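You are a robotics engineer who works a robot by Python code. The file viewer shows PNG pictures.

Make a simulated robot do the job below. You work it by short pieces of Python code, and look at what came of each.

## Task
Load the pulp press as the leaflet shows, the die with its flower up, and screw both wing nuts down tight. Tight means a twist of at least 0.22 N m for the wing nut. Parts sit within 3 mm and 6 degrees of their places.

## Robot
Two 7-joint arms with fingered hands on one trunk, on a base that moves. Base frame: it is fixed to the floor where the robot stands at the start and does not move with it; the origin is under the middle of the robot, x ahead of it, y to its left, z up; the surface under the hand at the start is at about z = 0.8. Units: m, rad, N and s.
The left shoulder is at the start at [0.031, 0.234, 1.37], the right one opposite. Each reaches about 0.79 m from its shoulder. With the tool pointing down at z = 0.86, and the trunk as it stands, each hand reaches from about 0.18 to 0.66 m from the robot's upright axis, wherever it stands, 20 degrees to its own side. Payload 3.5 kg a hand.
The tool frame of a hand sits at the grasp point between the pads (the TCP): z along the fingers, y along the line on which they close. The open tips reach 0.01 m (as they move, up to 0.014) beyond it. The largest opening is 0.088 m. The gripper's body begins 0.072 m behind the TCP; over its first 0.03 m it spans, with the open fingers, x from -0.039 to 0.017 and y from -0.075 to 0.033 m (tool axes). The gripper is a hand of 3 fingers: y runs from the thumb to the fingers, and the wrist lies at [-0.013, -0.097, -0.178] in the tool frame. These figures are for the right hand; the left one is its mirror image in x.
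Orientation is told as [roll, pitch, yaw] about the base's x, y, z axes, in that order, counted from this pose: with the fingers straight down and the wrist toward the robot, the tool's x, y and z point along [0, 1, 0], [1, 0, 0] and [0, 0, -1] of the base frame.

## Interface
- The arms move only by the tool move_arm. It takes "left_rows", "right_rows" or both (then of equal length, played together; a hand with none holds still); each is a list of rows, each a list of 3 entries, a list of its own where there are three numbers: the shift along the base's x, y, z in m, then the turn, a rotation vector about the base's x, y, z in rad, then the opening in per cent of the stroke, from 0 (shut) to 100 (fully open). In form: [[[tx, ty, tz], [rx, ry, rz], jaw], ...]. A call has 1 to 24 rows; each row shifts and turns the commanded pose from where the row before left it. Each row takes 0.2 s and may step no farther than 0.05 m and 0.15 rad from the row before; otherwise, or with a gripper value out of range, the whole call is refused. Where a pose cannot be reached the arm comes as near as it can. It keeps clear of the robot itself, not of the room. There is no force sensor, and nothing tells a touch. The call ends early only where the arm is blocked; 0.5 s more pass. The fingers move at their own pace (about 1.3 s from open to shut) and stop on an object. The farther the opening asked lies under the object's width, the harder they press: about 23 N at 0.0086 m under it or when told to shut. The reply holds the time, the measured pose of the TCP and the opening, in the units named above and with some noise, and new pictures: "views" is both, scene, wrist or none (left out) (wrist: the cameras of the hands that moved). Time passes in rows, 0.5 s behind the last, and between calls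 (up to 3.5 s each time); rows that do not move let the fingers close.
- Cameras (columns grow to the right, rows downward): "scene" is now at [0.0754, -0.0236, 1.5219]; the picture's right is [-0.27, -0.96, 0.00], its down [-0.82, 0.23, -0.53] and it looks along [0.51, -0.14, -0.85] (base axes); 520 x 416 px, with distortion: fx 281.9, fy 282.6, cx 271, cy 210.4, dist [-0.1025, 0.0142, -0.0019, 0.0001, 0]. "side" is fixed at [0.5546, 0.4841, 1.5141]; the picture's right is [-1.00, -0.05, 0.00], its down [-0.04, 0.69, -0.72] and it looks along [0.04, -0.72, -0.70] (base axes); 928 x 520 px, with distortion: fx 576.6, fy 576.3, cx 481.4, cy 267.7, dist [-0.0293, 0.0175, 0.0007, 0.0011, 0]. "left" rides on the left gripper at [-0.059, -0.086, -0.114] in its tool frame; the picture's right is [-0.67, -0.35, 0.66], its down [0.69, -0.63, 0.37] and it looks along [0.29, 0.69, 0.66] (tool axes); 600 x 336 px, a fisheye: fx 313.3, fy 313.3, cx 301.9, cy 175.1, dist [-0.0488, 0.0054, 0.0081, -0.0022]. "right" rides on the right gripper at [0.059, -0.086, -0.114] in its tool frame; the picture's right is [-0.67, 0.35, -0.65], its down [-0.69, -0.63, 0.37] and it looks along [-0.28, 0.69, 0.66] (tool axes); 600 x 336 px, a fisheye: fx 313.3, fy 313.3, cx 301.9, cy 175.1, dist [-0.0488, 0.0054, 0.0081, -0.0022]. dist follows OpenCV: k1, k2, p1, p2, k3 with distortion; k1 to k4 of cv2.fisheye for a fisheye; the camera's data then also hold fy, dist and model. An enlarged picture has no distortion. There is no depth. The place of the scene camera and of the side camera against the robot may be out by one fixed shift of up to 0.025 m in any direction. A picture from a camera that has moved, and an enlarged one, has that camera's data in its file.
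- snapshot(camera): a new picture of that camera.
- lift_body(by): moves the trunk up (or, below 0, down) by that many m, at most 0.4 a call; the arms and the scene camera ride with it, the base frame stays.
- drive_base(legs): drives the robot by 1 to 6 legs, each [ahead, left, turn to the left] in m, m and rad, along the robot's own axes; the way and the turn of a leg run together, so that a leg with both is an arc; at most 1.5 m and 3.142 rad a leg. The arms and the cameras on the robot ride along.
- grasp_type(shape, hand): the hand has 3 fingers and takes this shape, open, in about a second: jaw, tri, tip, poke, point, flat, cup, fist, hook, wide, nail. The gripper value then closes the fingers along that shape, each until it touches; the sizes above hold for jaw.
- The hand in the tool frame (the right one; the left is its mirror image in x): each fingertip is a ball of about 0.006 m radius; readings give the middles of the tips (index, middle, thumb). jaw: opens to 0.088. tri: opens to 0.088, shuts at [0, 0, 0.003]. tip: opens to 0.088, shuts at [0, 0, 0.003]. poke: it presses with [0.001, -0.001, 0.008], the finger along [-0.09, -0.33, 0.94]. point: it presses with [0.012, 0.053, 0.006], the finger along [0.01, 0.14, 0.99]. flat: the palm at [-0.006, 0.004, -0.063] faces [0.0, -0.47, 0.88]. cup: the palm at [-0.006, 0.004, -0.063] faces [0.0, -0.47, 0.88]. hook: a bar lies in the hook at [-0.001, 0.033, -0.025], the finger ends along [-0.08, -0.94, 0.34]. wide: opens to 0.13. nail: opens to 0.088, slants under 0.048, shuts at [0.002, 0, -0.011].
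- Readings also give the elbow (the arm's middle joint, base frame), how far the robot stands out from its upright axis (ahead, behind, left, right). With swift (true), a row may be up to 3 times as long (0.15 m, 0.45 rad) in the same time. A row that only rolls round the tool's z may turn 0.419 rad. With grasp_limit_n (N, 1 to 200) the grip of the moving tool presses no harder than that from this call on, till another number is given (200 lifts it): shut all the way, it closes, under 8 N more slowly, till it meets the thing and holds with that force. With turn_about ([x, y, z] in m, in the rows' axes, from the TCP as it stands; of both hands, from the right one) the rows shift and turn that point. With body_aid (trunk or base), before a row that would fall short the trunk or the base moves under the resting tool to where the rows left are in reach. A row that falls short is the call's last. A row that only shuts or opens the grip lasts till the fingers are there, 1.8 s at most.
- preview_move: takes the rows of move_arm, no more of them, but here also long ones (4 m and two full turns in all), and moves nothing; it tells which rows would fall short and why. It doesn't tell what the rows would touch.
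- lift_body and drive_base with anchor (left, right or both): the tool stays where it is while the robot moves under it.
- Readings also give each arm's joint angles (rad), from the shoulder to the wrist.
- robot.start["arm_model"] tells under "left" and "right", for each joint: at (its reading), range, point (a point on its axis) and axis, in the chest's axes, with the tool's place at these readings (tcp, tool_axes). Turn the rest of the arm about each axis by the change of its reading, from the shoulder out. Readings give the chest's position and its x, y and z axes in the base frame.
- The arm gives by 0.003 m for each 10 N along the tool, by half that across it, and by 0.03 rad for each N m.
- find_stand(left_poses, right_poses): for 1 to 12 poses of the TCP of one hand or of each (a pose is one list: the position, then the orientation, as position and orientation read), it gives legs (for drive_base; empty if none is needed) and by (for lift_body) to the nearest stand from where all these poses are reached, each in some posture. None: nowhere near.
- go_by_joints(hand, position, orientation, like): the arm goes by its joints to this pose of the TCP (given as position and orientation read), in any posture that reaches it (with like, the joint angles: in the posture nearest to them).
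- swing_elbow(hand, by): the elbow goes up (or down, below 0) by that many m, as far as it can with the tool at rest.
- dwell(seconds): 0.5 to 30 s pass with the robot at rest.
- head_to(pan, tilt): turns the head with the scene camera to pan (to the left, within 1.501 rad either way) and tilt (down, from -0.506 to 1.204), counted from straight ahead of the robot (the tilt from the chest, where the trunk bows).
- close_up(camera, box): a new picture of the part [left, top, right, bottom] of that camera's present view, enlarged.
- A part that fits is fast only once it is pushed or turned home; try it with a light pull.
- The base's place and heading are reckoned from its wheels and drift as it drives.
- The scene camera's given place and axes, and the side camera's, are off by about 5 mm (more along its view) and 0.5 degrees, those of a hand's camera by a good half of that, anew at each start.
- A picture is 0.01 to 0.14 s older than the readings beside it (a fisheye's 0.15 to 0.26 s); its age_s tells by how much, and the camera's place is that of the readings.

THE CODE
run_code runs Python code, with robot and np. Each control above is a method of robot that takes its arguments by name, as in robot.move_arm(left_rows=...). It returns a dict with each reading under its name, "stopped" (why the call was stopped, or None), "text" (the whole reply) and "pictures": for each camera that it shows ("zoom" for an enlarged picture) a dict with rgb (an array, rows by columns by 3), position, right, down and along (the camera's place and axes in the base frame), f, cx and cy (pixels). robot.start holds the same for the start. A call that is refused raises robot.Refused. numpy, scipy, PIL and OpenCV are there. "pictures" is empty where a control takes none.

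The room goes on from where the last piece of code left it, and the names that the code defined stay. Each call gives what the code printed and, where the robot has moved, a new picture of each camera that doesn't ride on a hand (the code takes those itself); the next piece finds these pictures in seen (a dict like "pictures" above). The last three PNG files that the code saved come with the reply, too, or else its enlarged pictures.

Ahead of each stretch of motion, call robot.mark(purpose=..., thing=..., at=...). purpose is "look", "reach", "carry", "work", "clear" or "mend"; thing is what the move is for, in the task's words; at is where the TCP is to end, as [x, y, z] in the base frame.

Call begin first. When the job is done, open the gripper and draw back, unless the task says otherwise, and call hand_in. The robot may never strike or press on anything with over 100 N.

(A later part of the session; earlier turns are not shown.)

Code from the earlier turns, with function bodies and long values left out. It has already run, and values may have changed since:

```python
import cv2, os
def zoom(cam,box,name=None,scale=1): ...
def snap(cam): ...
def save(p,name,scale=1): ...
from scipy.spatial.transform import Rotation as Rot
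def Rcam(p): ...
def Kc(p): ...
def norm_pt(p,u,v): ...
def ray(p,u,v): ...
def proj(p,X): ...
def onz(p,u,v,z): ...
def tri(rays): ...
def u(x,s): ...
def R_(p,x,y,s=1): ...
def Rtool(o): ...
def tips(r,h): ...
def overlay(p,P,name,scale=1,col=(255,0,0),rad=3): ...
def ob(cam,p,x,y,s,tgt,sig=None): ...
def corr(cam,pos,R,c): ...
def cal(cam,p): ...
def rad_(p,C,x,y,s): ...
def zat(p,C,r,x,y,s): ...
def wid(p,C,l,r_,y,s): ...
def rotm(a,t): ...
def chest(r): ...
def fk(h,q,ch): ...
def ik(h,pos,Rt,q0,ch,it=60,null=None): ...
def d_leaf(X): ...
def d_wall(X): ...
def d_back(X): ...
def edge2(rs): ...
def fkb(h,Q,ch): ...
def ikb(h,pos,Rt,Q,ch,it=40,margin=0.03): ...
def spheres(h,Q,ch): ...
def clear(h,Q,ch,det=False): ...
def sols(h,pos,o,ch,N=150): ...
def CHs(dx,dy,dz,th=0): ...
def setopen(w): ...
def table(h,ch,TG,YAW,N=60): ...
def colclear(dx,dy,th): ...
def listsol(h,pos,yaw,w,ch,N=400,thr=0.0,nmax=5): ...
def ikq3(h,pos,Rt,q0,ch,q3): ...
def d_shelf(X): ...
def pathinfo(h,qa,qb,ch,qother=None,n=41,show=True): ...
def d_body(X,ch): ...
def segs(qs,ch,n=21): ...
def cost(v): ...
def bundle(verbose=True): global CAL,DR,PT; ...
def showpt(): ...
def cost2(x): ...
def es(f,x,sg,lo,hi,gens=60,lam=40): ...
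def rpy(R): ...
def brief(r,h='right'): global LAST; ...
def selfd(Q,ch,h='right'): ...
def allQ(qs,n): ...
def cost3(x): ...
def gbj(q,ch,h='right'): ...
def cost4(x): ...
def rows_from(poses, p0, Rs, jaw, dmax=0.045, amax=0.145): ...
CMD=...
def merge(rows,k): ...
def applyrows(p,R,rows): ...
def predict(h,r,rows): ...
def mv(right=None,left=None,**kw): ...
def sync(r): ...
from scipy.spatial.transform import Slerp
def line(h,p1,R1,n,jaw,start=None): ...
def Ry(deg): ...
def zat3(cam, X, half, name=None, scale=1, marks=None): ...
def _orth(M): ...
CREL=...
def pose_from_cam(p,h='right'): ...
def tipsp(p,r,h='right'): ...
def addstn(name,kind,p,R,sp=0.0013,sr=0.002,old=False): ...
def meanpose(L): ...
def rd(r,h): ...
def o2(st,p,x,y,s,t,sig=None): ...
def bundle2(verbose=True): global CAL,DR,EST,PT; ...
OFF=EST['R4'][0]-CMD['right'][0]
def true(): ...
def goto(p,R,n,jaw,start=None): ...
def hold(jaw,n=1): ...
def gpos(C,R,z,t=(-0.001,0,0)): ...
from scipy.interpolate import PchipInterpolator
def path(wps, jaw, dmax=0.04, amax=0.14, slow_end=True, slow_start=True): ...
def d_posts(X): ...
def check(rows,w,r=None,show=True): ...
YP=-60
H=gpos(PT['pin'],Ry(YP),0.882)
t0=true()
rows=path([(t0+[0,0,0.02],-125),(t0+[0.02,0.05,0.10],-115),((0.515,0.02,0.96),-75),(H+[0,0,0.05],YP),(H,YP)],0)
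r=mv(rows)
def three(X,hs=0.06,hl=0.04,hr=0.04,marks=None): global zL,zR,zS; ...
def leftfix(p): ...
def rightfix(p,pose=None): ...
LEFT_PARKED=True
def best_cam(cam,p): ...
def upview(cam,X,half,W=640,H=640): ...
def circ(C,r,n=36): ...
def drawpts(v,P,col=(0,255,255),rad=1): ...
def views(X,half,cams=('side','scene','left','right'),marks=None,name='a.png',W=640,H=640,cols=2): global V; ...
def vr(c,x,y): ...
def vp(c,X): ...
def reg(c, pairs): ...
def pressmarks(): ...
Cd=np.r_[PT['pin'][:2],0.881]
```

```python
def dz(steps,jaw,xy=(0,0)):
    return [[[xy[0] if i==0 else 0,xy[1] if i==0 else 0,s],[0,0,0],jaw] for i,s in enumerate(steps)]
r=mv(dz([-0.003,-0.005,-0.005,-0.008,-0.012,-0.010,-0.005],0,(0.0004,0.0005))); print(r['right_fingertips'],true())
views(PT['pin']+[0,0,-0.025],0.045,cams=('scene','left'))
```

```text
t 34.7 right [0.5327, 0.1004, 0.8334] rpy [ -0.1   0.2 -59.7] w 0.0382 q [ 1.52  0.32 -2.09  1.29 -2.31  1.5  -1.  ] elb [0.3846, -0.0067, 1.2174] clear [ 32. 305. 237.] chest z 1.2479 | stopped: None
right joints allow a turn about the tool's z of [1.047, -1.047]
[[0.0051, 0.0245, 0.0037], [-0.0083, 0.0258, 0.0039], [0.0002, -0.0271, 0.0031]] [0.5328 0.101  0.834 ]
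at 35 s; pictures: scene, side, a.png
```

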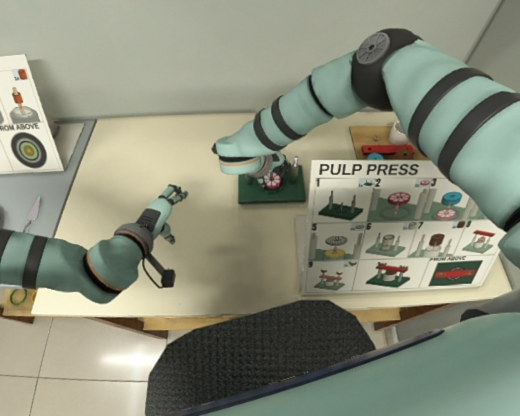

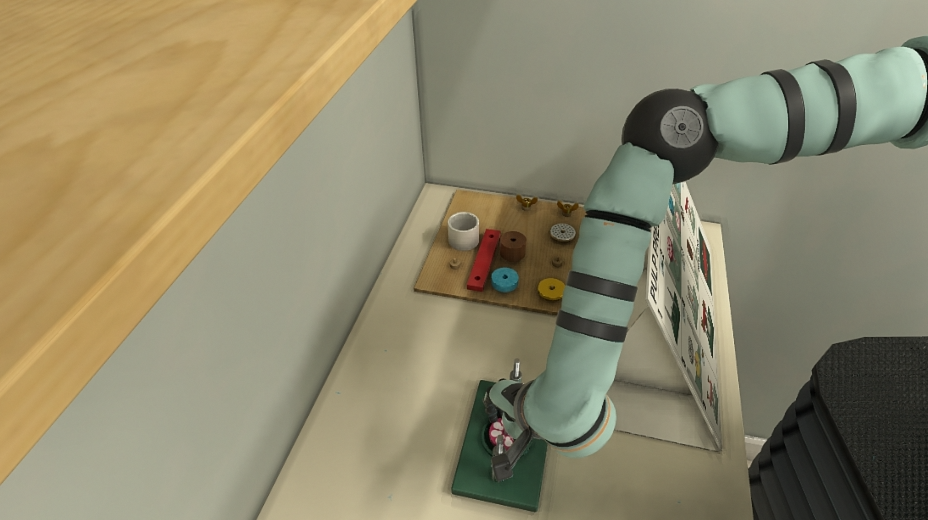

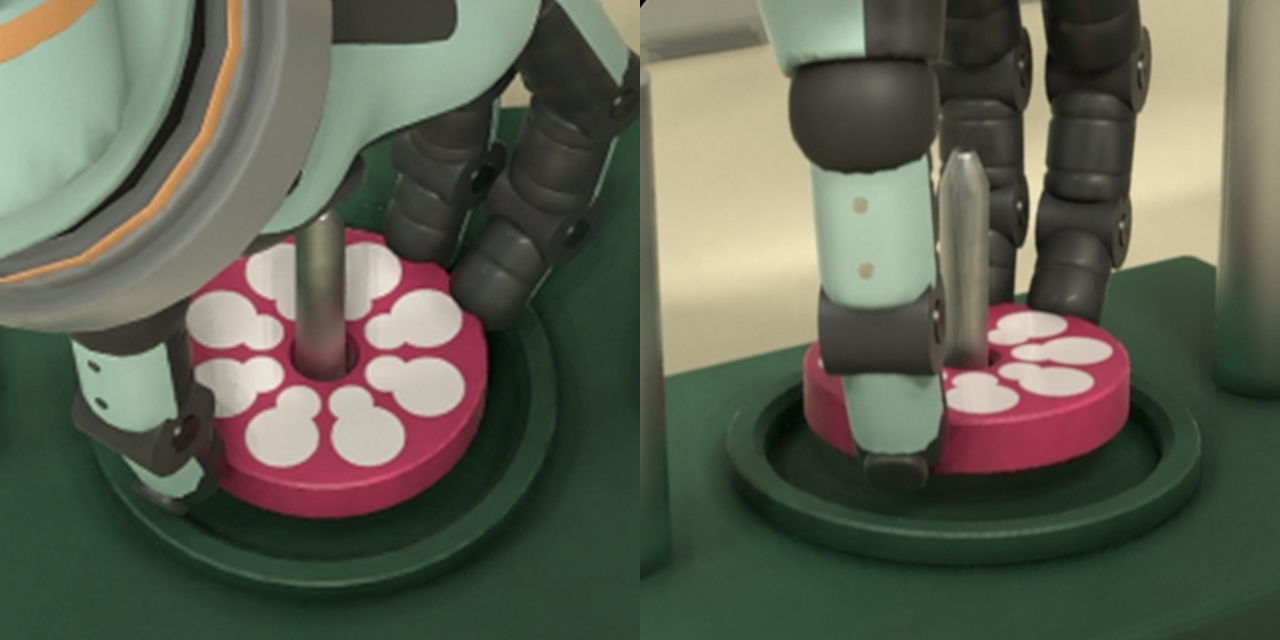

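```python
r=mv(dz([-0.002],0)+hold(62))
robot.mark(purpose='reach',thing='blue pulp cake',at=[0.541,-0.191,0.8315])
G=gpos(PT['blue'],Ry(-77),0.8315); t0=true()
rows=path([(t0+[0,0,0.07],YP),((0.533,0.06,0.955),-63),((0.539,-0.10,0.93),-73),(G+[0,0,0.04],-77),(G,-77)],65)
Q=check(rows,0.057,show=False); print(np.array([p for p,_ in applyrows(true(),CMD['right'][1],rows)]).round(3))
views(PT['pin']+[0,0,-0.025],0.045,cams=('scene','left'))
```

```text
t 36.5 right [0.5341, 0.0999, 0.8311] rpy [  0.1   0.3 -59.7] w 0.0573 q [ 1.52  0.32 -2.09  1.28 -2.31  1.5  -1.  ] elb [0.3847, -0.006, 1.2131] clear [ 31. 304. 237.] chest z 1.2479 | stopped: None
right joints allow a turn about the tool's z of [1.047, -1.047]
15 rows; min leaf/wall/back [ 37. 187. 174.] post 12 left 97 end q [ 1.39  0.91 -2.16  1.36 -2.31  1.22 -1.02]
[[ 0.533  0.101  0.843]
 [ 0.533  0.101  0.863]
 [ 0.533  0.101  0.897]
 [ 0.533  0.09   0.933]
 [ 0.533  0.06   0.955]
 [ 0.534  0.021  0.952]
 [ 0.536 -0.017  0.947]
 [ 0.537 -0.055  0.94 ]
 [ 0.539 -0.093  0.932]
 [ 0.54  -0.129  0.919]
 [ 0.541 -0.163  0.902]
 [ 0.542 -0.19   0.875]
 [ 0.542 -0.191  0.851]
 [ 0.542 -0.191  0.838]
 [ 0.542 -0.191  0.831]]
at 37 s; pictures: scene, side, a.png
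```

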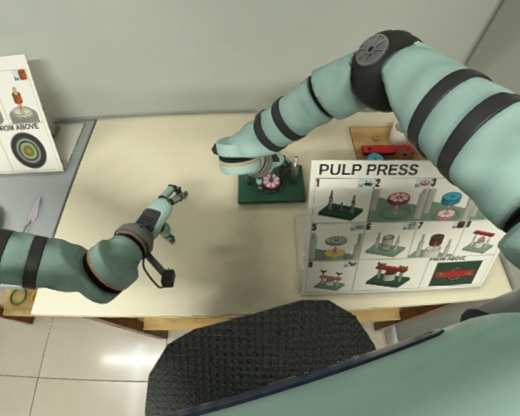

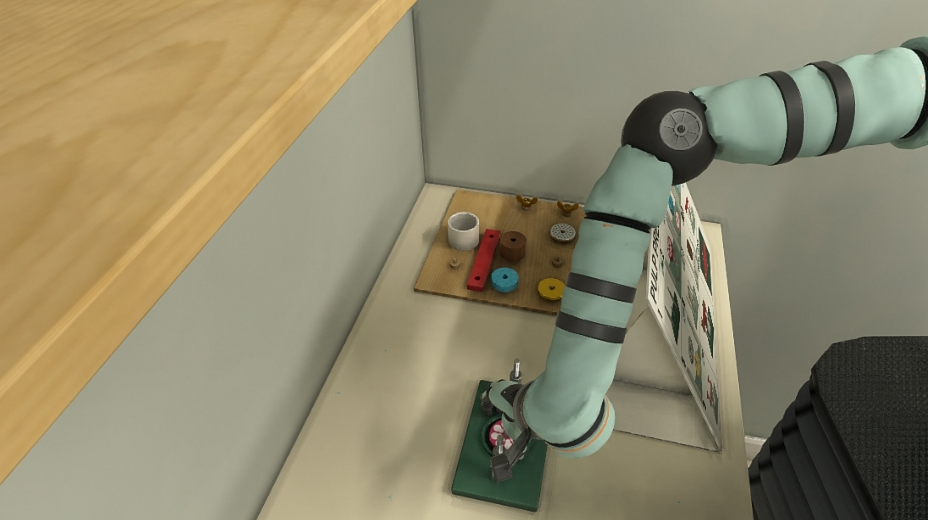

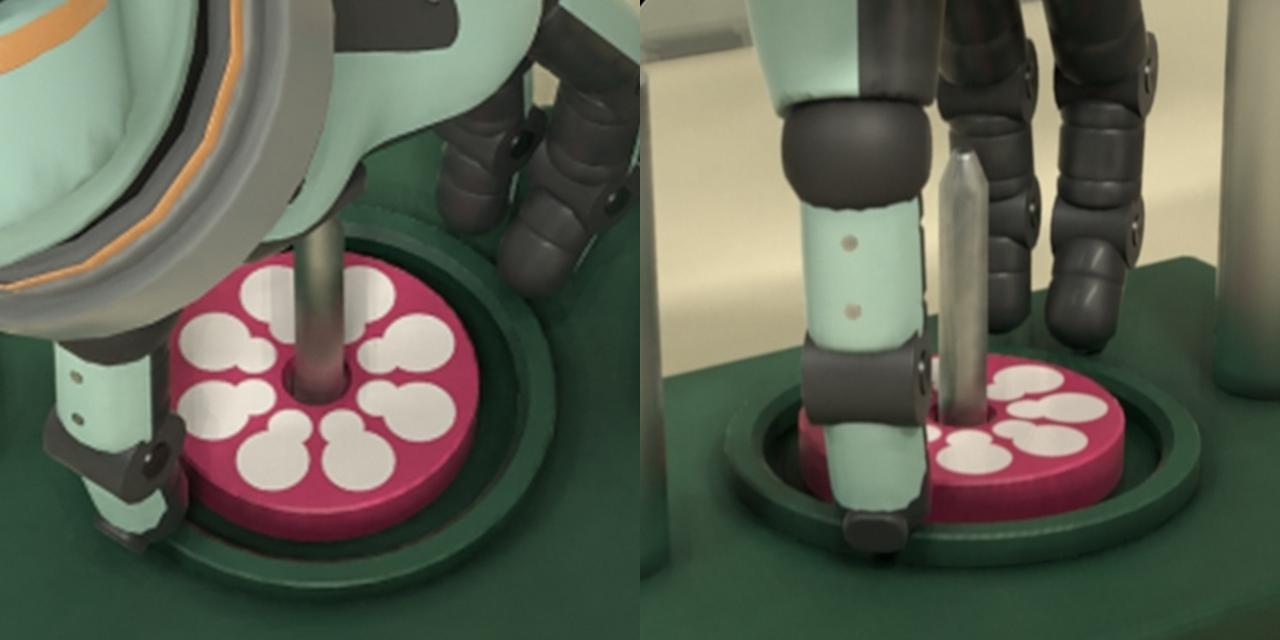

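```python
r=mv(rows+hold(65)+hold(0),grasp_limit_n=10); print(r['right_fingertips'],true())
views(PT['blue'],0.045,cams=('side','right'),marks=np.vstack([circ(PT['blue'],0.0227),true()+np.array(r['right_fingertips'])@CMD['right'][1].T]))
```

```text
t 41.8 right [0.5427, -0.1921, 0.83] rpy [ -0.1   0.2 -76.9] w 0.0372 q [ 1.4   0.91 -2.17  1.36 -2.31  1.23 -1.01] elb [0.35, -0.1828, 1.2396] clear [ 64. 198. 174.] chest z 1.2474 | stopped: None
right joints allow a turn about the tool's z of [1.047, -0.873]
[[0.0052, 0.0238, 0.0031], [-0.0092, 0.0239, 0.0027], [-0.0001, -0.0281, 0.0023]] [ 0.5417 -0.1905  0.8315]
at 42 s; pictures: scene, side, a.png
```

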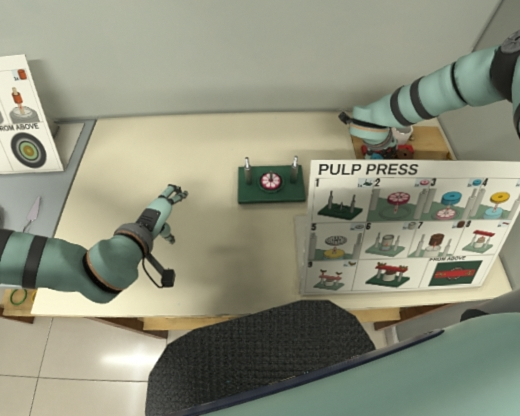

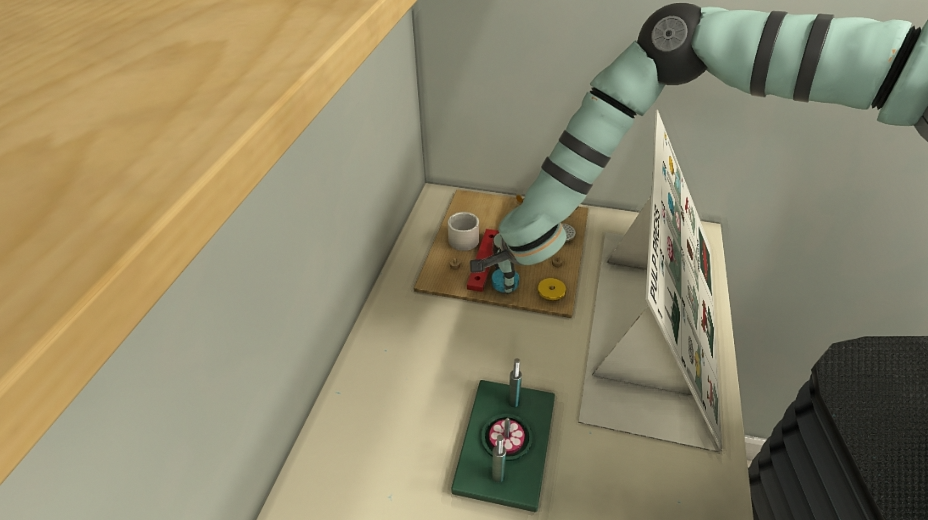

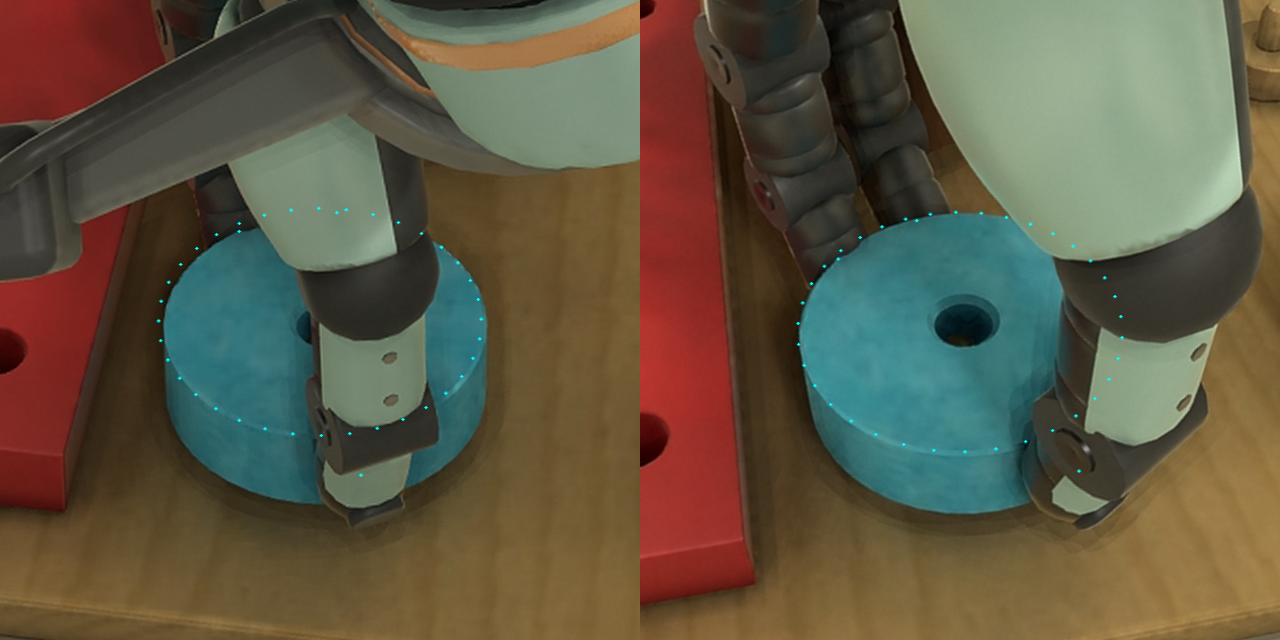

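```python
robot.mark(purpose='carry',thing='blue pulp cake',at=[0.532,0.100,0.840])
H=gpos(PT['pin'],Ry(YP),0.886,(-0.0012,-0.001,0)); t0=true()
rows=path([(t0+[0,0,0.02],-77),(t0+[0,0.06,0.10],-73),((0.535,0.04,0.962),-63),(H+[0,0,0.05],YP),(H,YP)],0)
Q=check(rows,0.046,show=False)
r=mv(rows); print(r['right_fingertips'],true())
def overpin(ztop,rad=0.0227,half=0.04,zc=None,cams=('side','scene','left','right'),W=560):
    Cd=np.r_[PT['pin'][:2],ztop]
    views(np.r_[PT['pin'][:2],zc or 0.868],half,cams=cams,marks=np.vstack([pressmarks(),circ(Cd,rad),circ(Cd,0.005,12)]),W=W,H=W)
overpin(0.8865)
```

```text
14 rows; min leaf/wall/back [ 60. 191. 174.] post 18 left 112 end q [ 1.64  0.4  -2.07  1.43 -2.28  1.56 -1.01]
t 45.7 right [0.5325, 0.0991, 0.885] rpy [  0.1   0.1 -59.9] w 0.0371 q [ 1.64  0.4  -2.07  1.42 -2.28  1.56 -1.01] elb [0.3883, -0.0161, 1.2621] clear [ 59. 305. 237.] chest z 1.2489 | stopped: None
right joints allow a turn about the tool's z of [1.396, -3.84]
[[0.0051, 0.0232, 0.0033], [-0.009, 0.024, 0.0032], [-0.0001, -0.0281, 0.0023]] [0.533  0.0997 0.886 ]
at 46 s; pictures: scene, side, a.png
```

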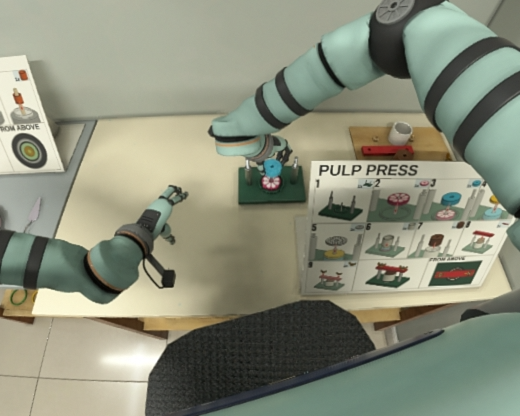

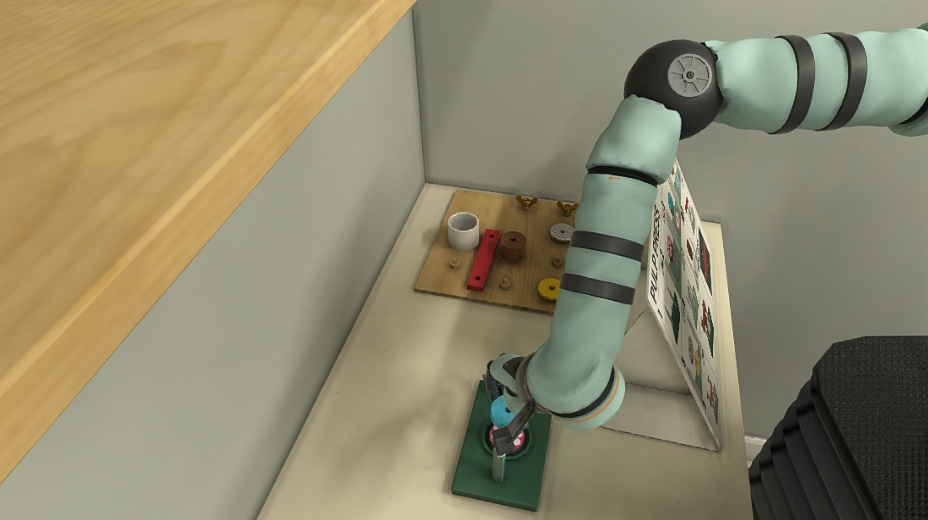

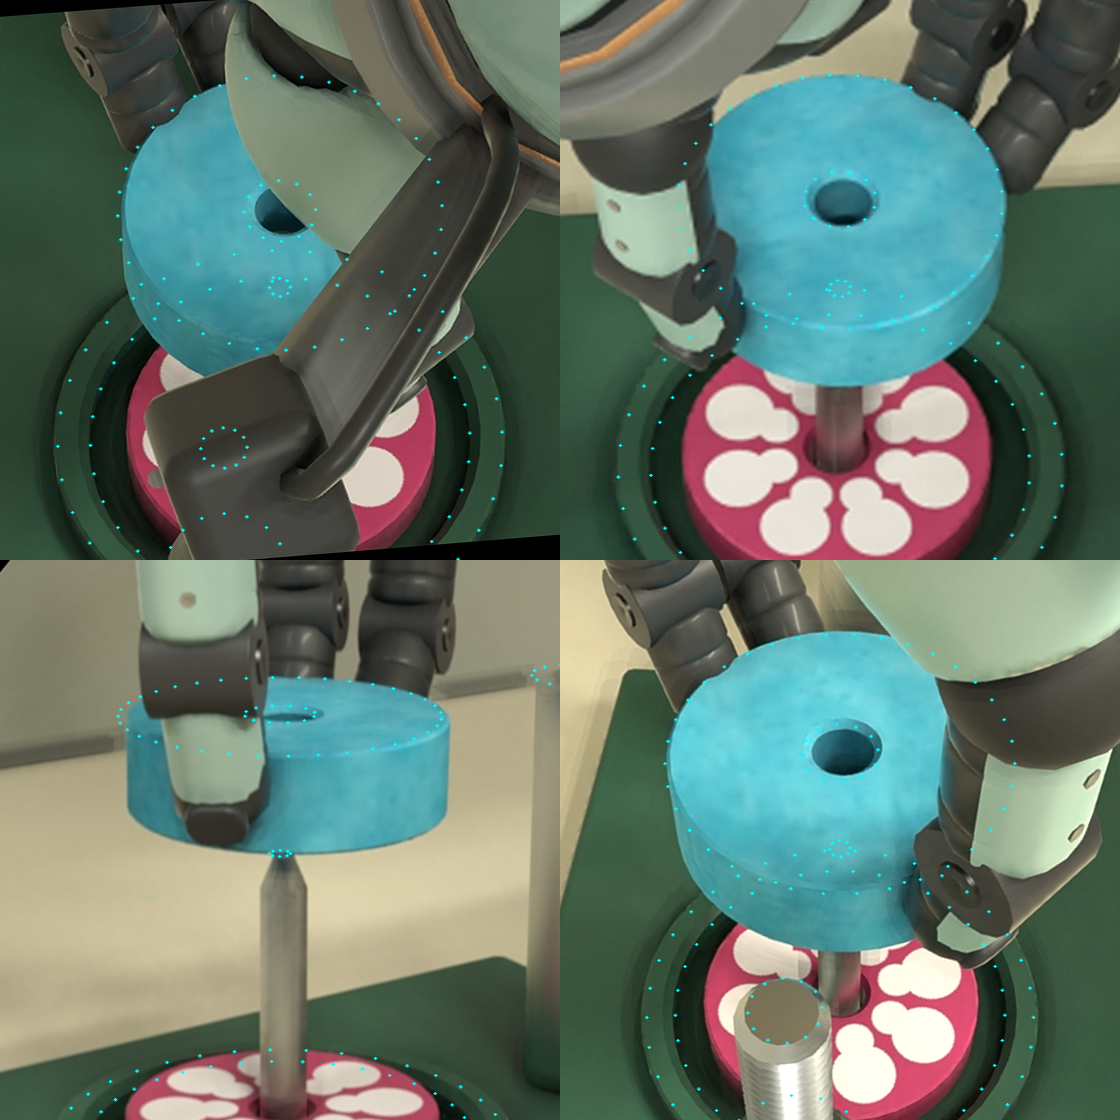

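```python
r=mv(dz([-0.003,-0.005,-0.005,-0.008,-0.012,-0.008,-0.004],0,(0.0004,0.0004))+hold(0)+hold(62)); print(true())
views(PT['pin']+[0,0,-0.025],0.04,cams=('scene','left'),W=500,H=500)
G=gpos(PT['yellow'],Ry(-110),0.8248,(-0.001,-0.001,0)); t0=true()
rows=path([(t0+[0,0,0.065],YP),((0.528,0.055,0.958),-65),((0.49,-0.10,0.925),-97),(G+[0,0,0.04],-110),(G+[0,0,0.012],-110)],65)
Q=check(rows+dz([-0.012],65),0.057,show=False)
```

```text
t 48.4 right [0.5335, 0.0987, 0.8405] rpy [  0.1   0.1 -59.9] w 0.0552 q [ 1.53  0.33 -2.09  1.3  -2.31  1.51 -1.  ] elb [0.3846, -0.007, 1.2256] clear [ 34. 304. 237.] chest z 1.2489 | stopped: None
right joints allow a turn about the tool's z of [1.047, -1.047]
[0.5334 0.1001 0.841 ]
16 rows; min leaf/wall/back [ 41. 180. 201.] post 11 left 101 end q [ 1.36  0.93 -2.12  1.46 -2.15  1.48 -0.68]
at 48 s; pictures: scene, side, a.png
```

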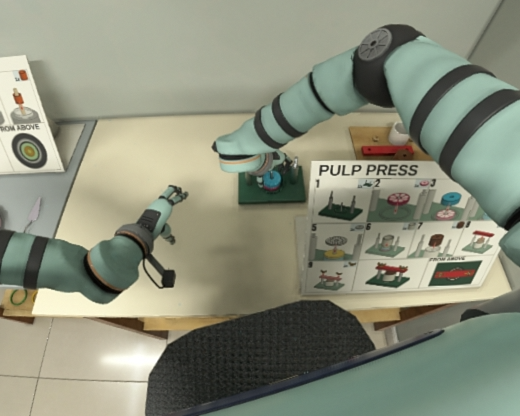

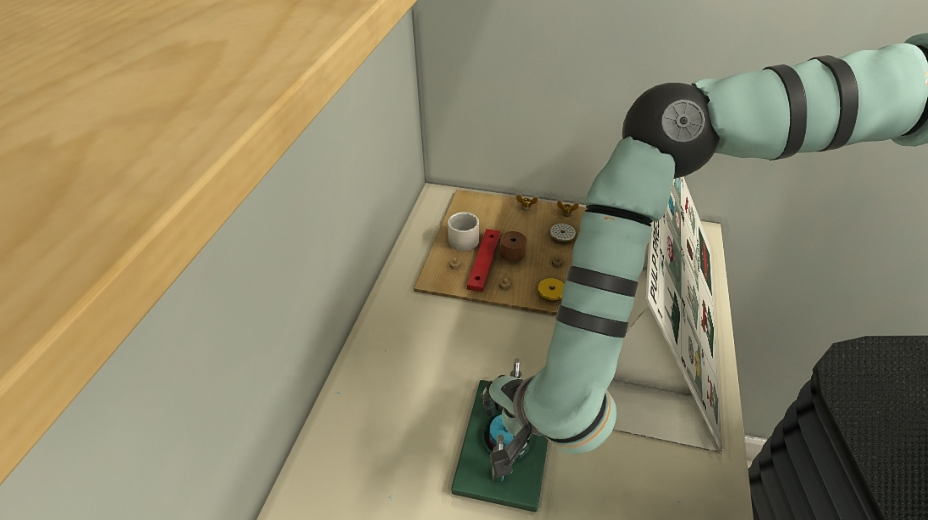

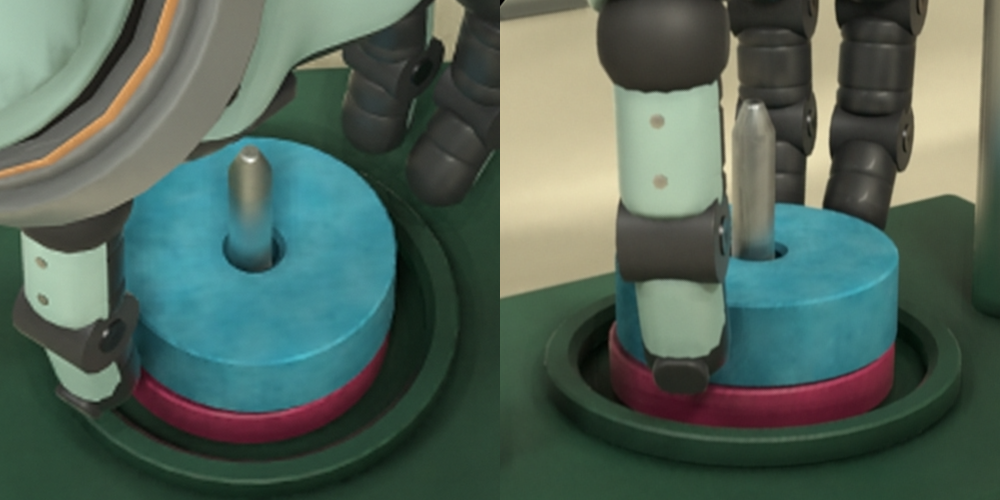

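```python
robot.mark(purpose='reach',thing='yellow disc',at=G.tolist())
rows=path([(t0+[0,0,0.065],YP),((0.528,0.055,0.958),-65),((0.49,-0.10,0.925),-97),(G+[0,0,0.04],-110),(G,-110)],65)
r=mv(rows+hold(65)); print(r['right_fingertips'],true())
def tipmarks(r): 
    T=true()+np.array(r['right_fingertips'])@CMD['right'][1].T; return T
views(PT['yellow'],0.05,cams=('side','right'),marks=np.vstack([circ(PT['yellow'],0.0227),tipmarks(r)]))
print(vp('side',tipmarks(r)),vp('right',tipmarks(r)))
```

```text
t 52.7 right [0.4638, -0.1786, 0.8252] rpy [   0.1    0.2 -110. ] w 0.0584 q [ 1.36  0.93 -2.12  1.47 -2.14  1.48 -0.67] elb [0.3465, -0.1868, 1.2336] clear [ 48. 190. 200.] chest z 1.2508 | stopped: None
right joints allow a turn about the tool's z of [5.585, -1.047]
[[0.0051, 0.0353, 0.0033], [-0.0096, 0.0355, 0.0043], [0.0004, -0.0342, 0.0033]] [ 0.4629 -0.1787  0.8248]
[[332.9194 168.5284]
 [422.4967 186.3773]
 [262.1147 481.2246]] [[ 813.1678  219.3739]
 [ 883.7436  191.8792]
 [1087.8672  481.8173]]
at 53 s; pictures: scene, side, a.png
```

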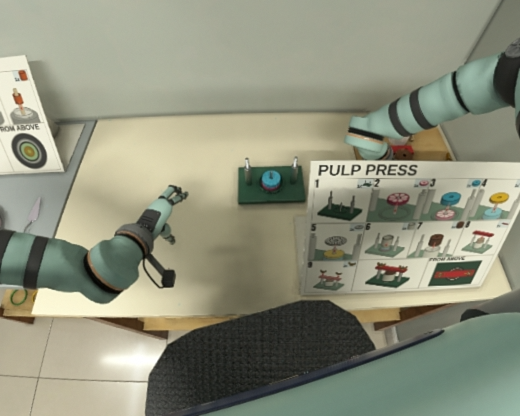

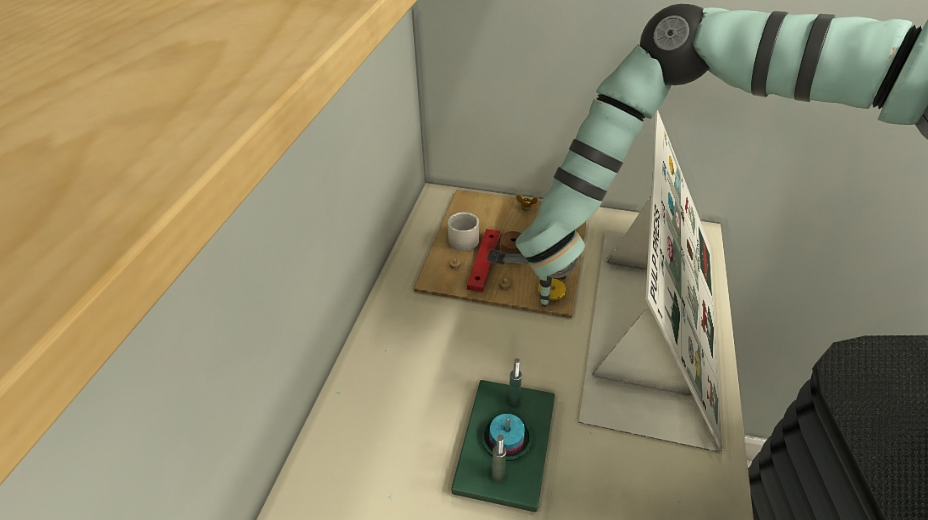

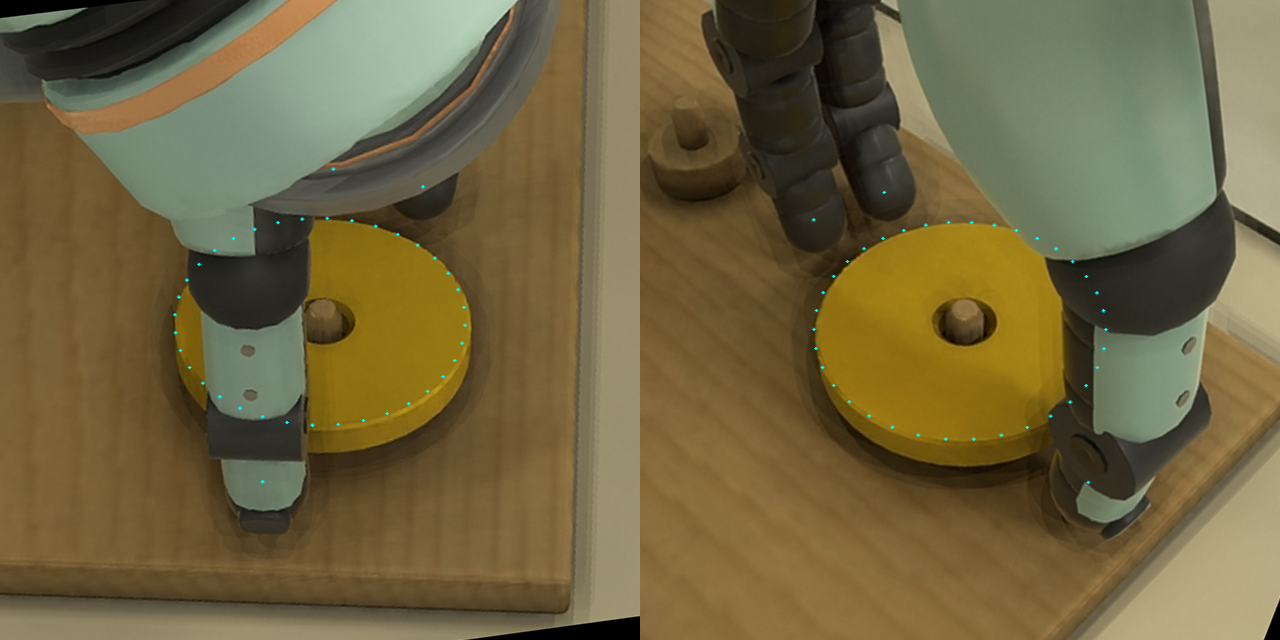

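```python
r=mv(hold(0),grasp_limit_n=10); print(r['right_fingertips'])
if 0.034<r['right_grip_width']<0.046:
    robot.mark(purpose='carry',thing='yellow disc',at=[0.532,0.100,0.848])
    H=gpos(PT['pin'],Ry(YP),0.880,(-0.0015,-0.001,0)); t0=true()
    rows=path([(t0+[0,0,0.02],-110),(t0+[0.02,0.06,0.105],-98),((0.522,0.035,0.96),-68),(H+[0,0,0.05],YP),(H,YP)],0)
    Q=check(rows,0.046,show=False)
    r=mv(rows); print(r['right_fingertips'],true())
    overpin(0.8794)
```

```text
t 54.0 right [0.4638, -0.1787, 0.8252] rpy [   0.1    0.2 -110. ] w 0.0384 q [ 1.36  0.93 -2.12  1.47 -2.14  1.48 -0.67] elb [0.3465, -0.1868, 1.2336] clear [ 48. 190. 200.] chest z 1.2508 | stopped: None
right joints allow a turn about the tool's z of [5.585, -1.047]
[[0.0051, 0.0242, 0.0031], [-0.0105, 0.0231, 0.0032], [0.0001, -0.0284, 0.0031]]
14 rows; min leaf/wall/back [ 50. 182. 200.] post 16 left 110 end q [ 1.63  0.39 -2.08  1.41 -2.27  1.54 -1.01]
t 58.0 right [0.5345, 0.0989, 0.8786] rpy [  0.    0.3 -60.1] w 0.0369 q [ 1.62  0.39 -2.08  1.4  -2.28  1.54 -1.01] elb [0.3869, -0.0175, 1.2553] clear [ 58. 305. 235.] chest z 1.2504 | stopped: None
right joints allow a turn about the tool's z of [1.396, -3.84]
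[[0.0053, 0.0224, 0.0029], [-0.0093, 0.0233, 0.0042], [0.0003, -0.0297, 0.0028]] [0.5333 0.0999 0.88  ]
at 58 s; pictures: scene, side, a.png
```

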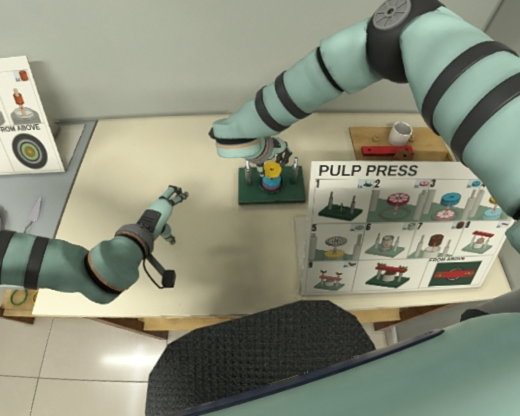

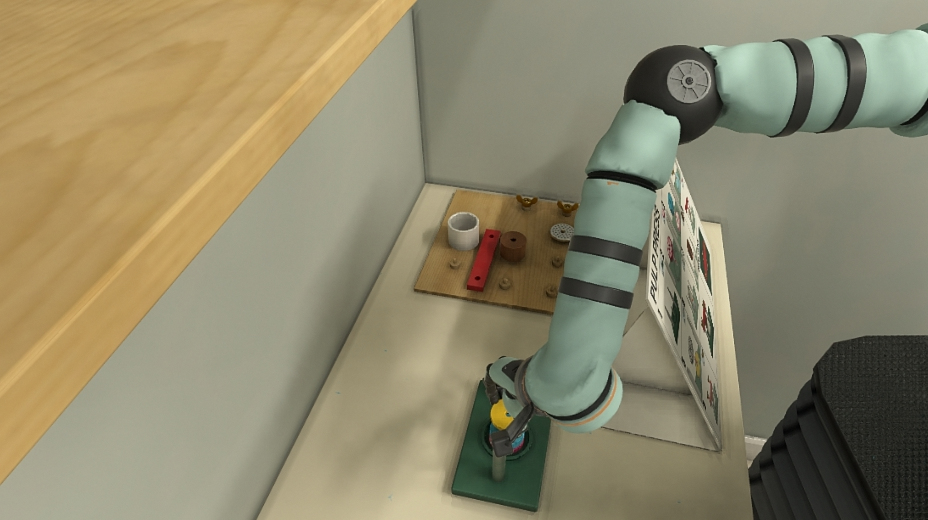

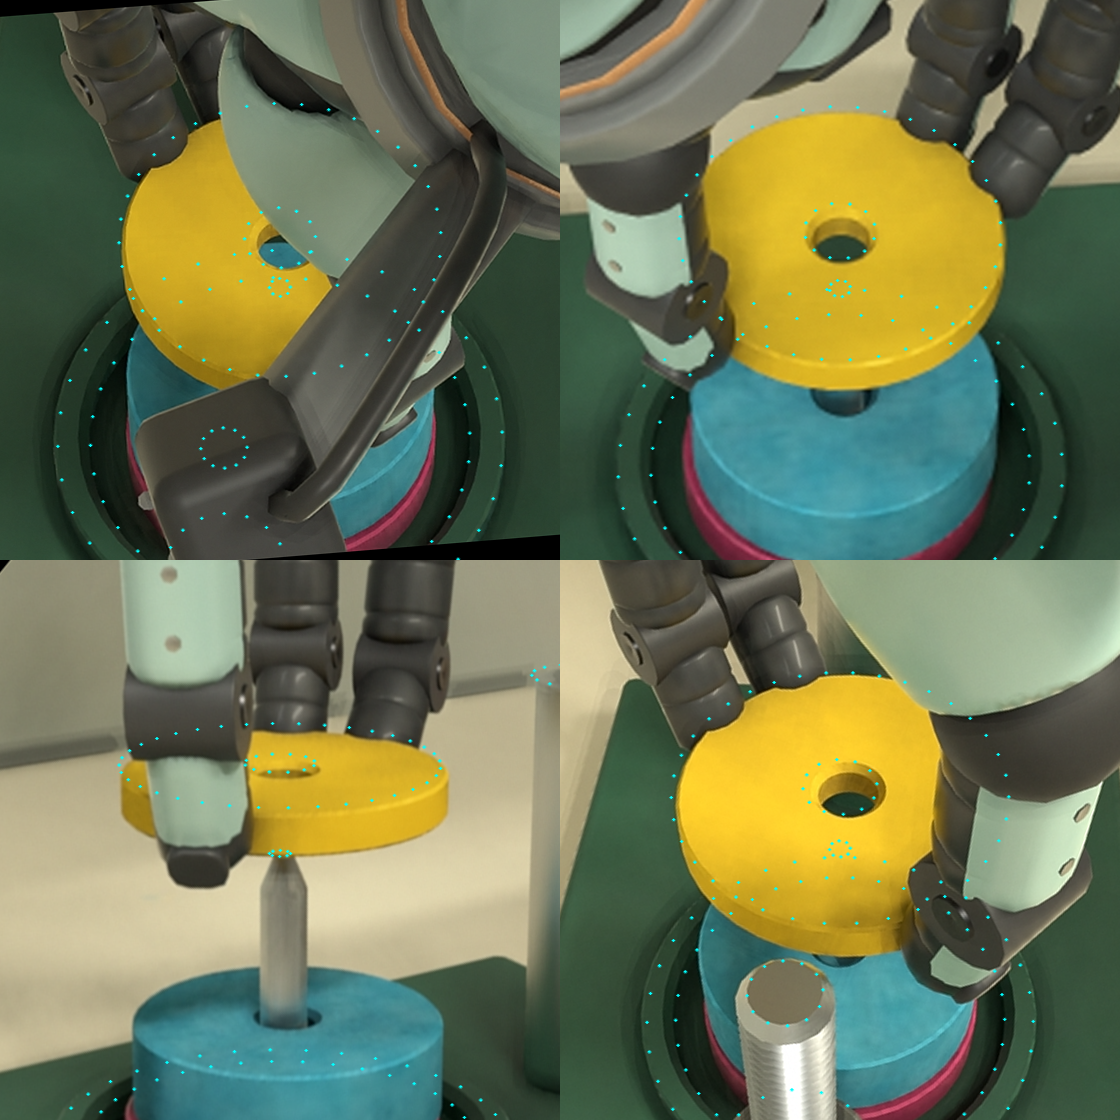

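```python
r=mv(dz([-0.003,-0.005,-0.005,-0.008,-0.006,-0.003],0,(0.0006,0.0))+hold(0)+hold(62)); print(true())
views(PT['pin']+[0,0,-0.02],0.04,cams=('scene','left'),W=500,H=500)
G=gpos(PT['sieve'],Ry(-128),0.8241,(-0.001,-0.001,0)); t0=true()
rows=path([(t0+[0,0,0.055],YP),((0.528,0.055,0.958),-65),((0.48,-0.17,0.935),-110),(G+[0,0,0.04],-128),(G,-128)],65)
Q=check(rows,0.057,show=False); print(clear('right',Q[-5:],chest(r),True))
```

```text
t 60.5 right [0.5347, 0.0992, 0.8507] rpy [  0.    0.3 -59.6] w 0.0539 q [ 1.56  0.34 -2.09  1.32 -2.3   1.51 -1.  ] elb [0.3865, -0.0113, 1.234] clear [ 42. 304. 234.] chest z 1.2504 | stopped: None
right joints allow a turn about the tool's z of [1.222, -1.047]
[0.5339 0.0999 0.85  ]
19 rows; min leaf/wall/back [ 47.  68. 180.] post 16 left 105 end q [ 1.22  1.12 -2.11  1.19 -1.93  1.38 -0.86]
[[0.0788 0.0921 0.1825]
 [0.0677 0.0675 0.1804]
 [0.0562 0.0675 0.18  ]
 [0.0503 0.0675 0.18  ]
 [0.0475 0.0675 0.1801]]
at 61 s; pictures: scene, side, a.png
```

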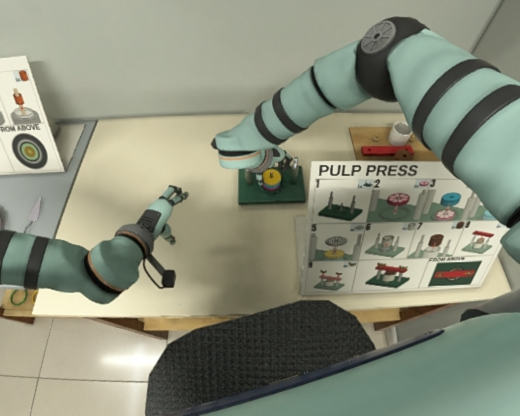

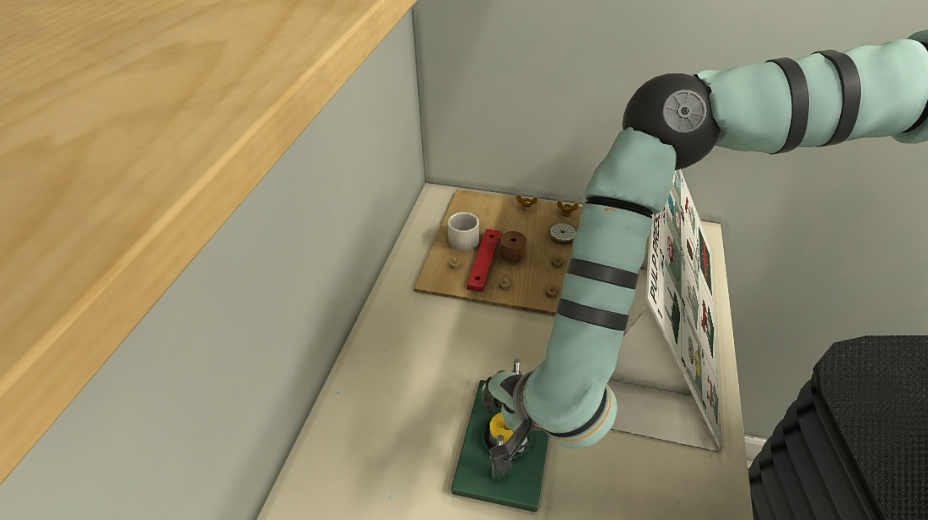

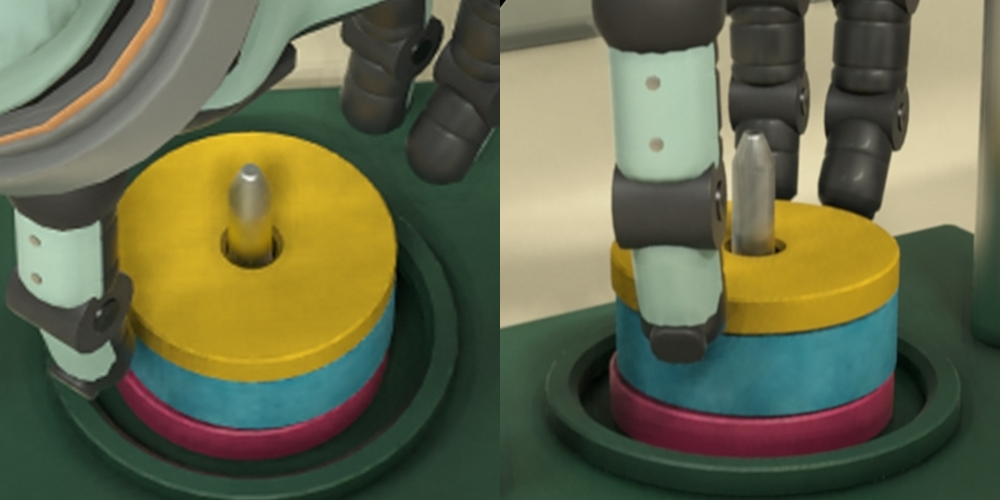

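```python
robot.mark(purpose='reach',thing='sieve disc',at=G.tolist())
r=mv(rows+hold(65)); print(r['right_fingertips'],true())
views(PT['sieve'],0.05,cams=('side','right'),marks=np.vstack([circ(PT['sieve'],0.0227),tipmarks(r)]))
```

```text
t 65.6 right [0.4377, -0.327, 0.8227] rpy [   0.1    0.2 -127.9] w 0.0565 q [ 1.23  1.13 -2.09  1.21 -1.95  1.39 -0.85] elb [0.3018, -0.2464, 1.226] clear [ 47.  68. 181.] chest z 1.2475 | stopped: None
right joints allow a turn about the tool's z of [0.873, -1.222]
[[0.0055, 0.0342, 0.0029], [-0.0089, 0.0334, 0.003], [-0.0001, -0.0357, 0.002]] [ 0.4366 -0.3266  0.8241]
at 66 s; pictures: scene, side, a.png
```

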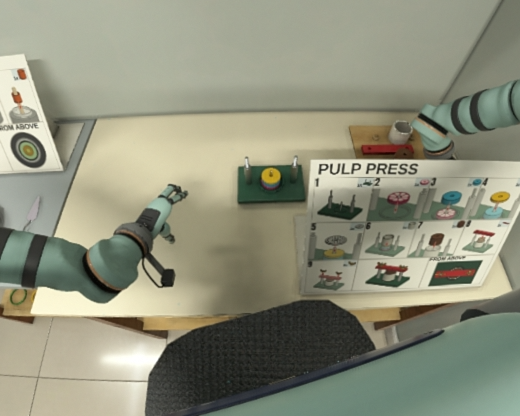

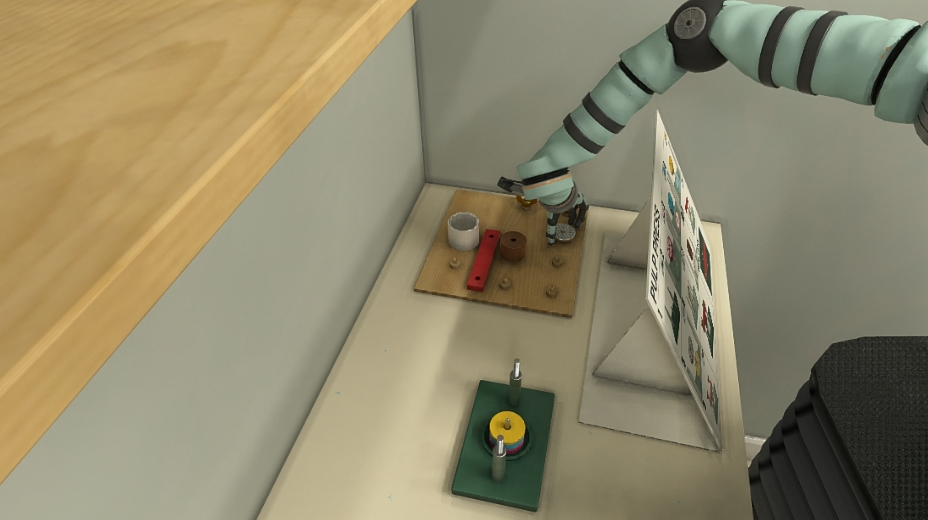

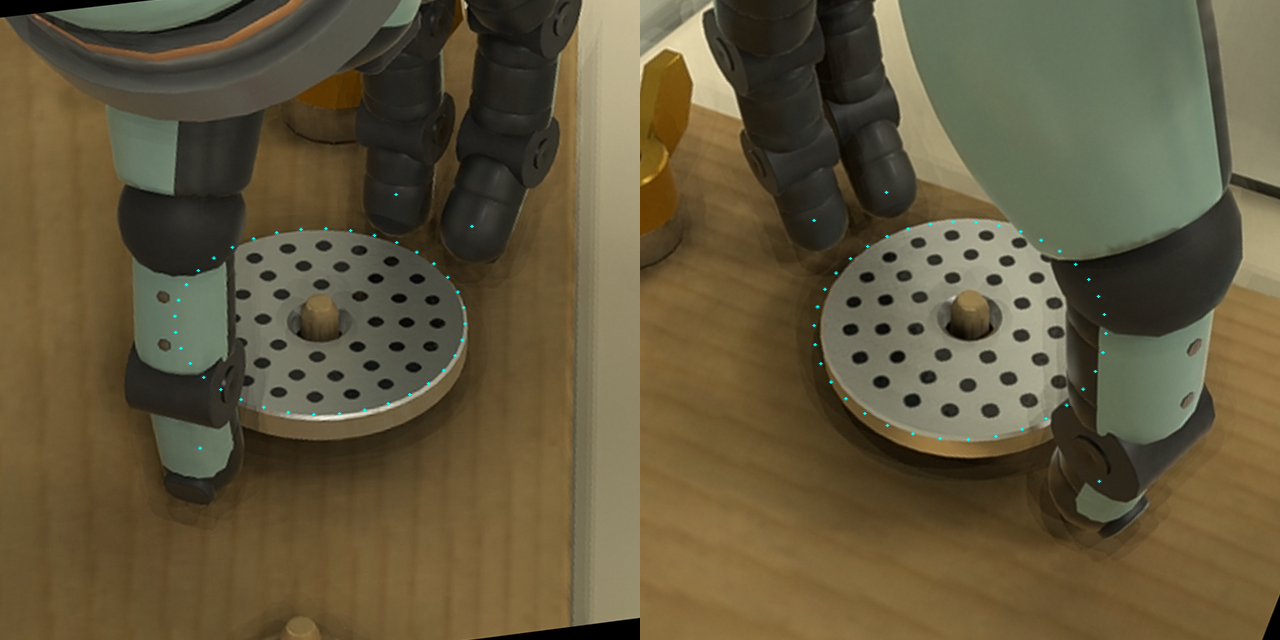

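```python
r=mv([[[-0.0003,0.001,0.0006],[0,0,0],60]]+hold(0),grasp_limit_n=10); print(r['right_fingertips'])
if 0.034<r['right_grip_width']<0.046:
    robot.mark(purpose='carry',thing='sieve disc',at=[0.532,0.100,0.853])
    H=gpos(PT['pin'],Ry(YP),0.879,(-0.0018,-0.0015,0)); t0=true()
    rows=path([(t0+[0,0,0.02],-128),(t0+[0.025,0.08,0.105],-116),((0.52,0.035,0.96),-68),(H+[0,0,0.05],YP),(H,YP)],0)
    Q=check(rows,0.046,show=False)
    r=mv(rows); print(r['right_fingertips'],true())
    overpin(0.8778)
```

```text
t 66.9 right [0.4374, -0.3264, 0.8252] rpy [   0.1    0.2 -127.9] w 0.041 q [ 1.23  1.13 -2.1   1.21 -1.95  1.4  -0.85] elb [0.2996, -0.2459, 1.2274] clear [ 48.  68. 180.] chest z 1.2475 | stopped: None
right joints allow a turn about the tool's z of [1.047, -1.222]
[[0.0053, 0.0268, 0.0025], [-0.0094, 0.0267, 0.0032], [0.0004, -0.027, 0.0017]]
18 rows; min leaf/wall/back [ 52.  70. 180.] post 17 left 111 end q [ 1.62  0.4  -2.06  1.41 -2.3   1.57 -1.02]
t 71.7 right [0.5355, 0.0986, 0.8787] rpy [ -0.1   0.2 -60.2] w 0.0381 q [ 1.63  0.4  -2.07  1.41 -2.28  1.55 -1.01] elb [0.3883, -0.0176, 1.2565] clear [ 58. 305. 234.] chest z 1.2471 | stopped: None
right joints allow a turn about the tool's z of [1.396, -3.84]
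[[0.0048, 0.0251, 0.0027], [-0.0097, 0.025, 0.0034], [0.0007, -0.0268, 0.0035]] [0.5338 0.0996 0.879 ]
at 72 s; pictures: scene, side, a.png
```

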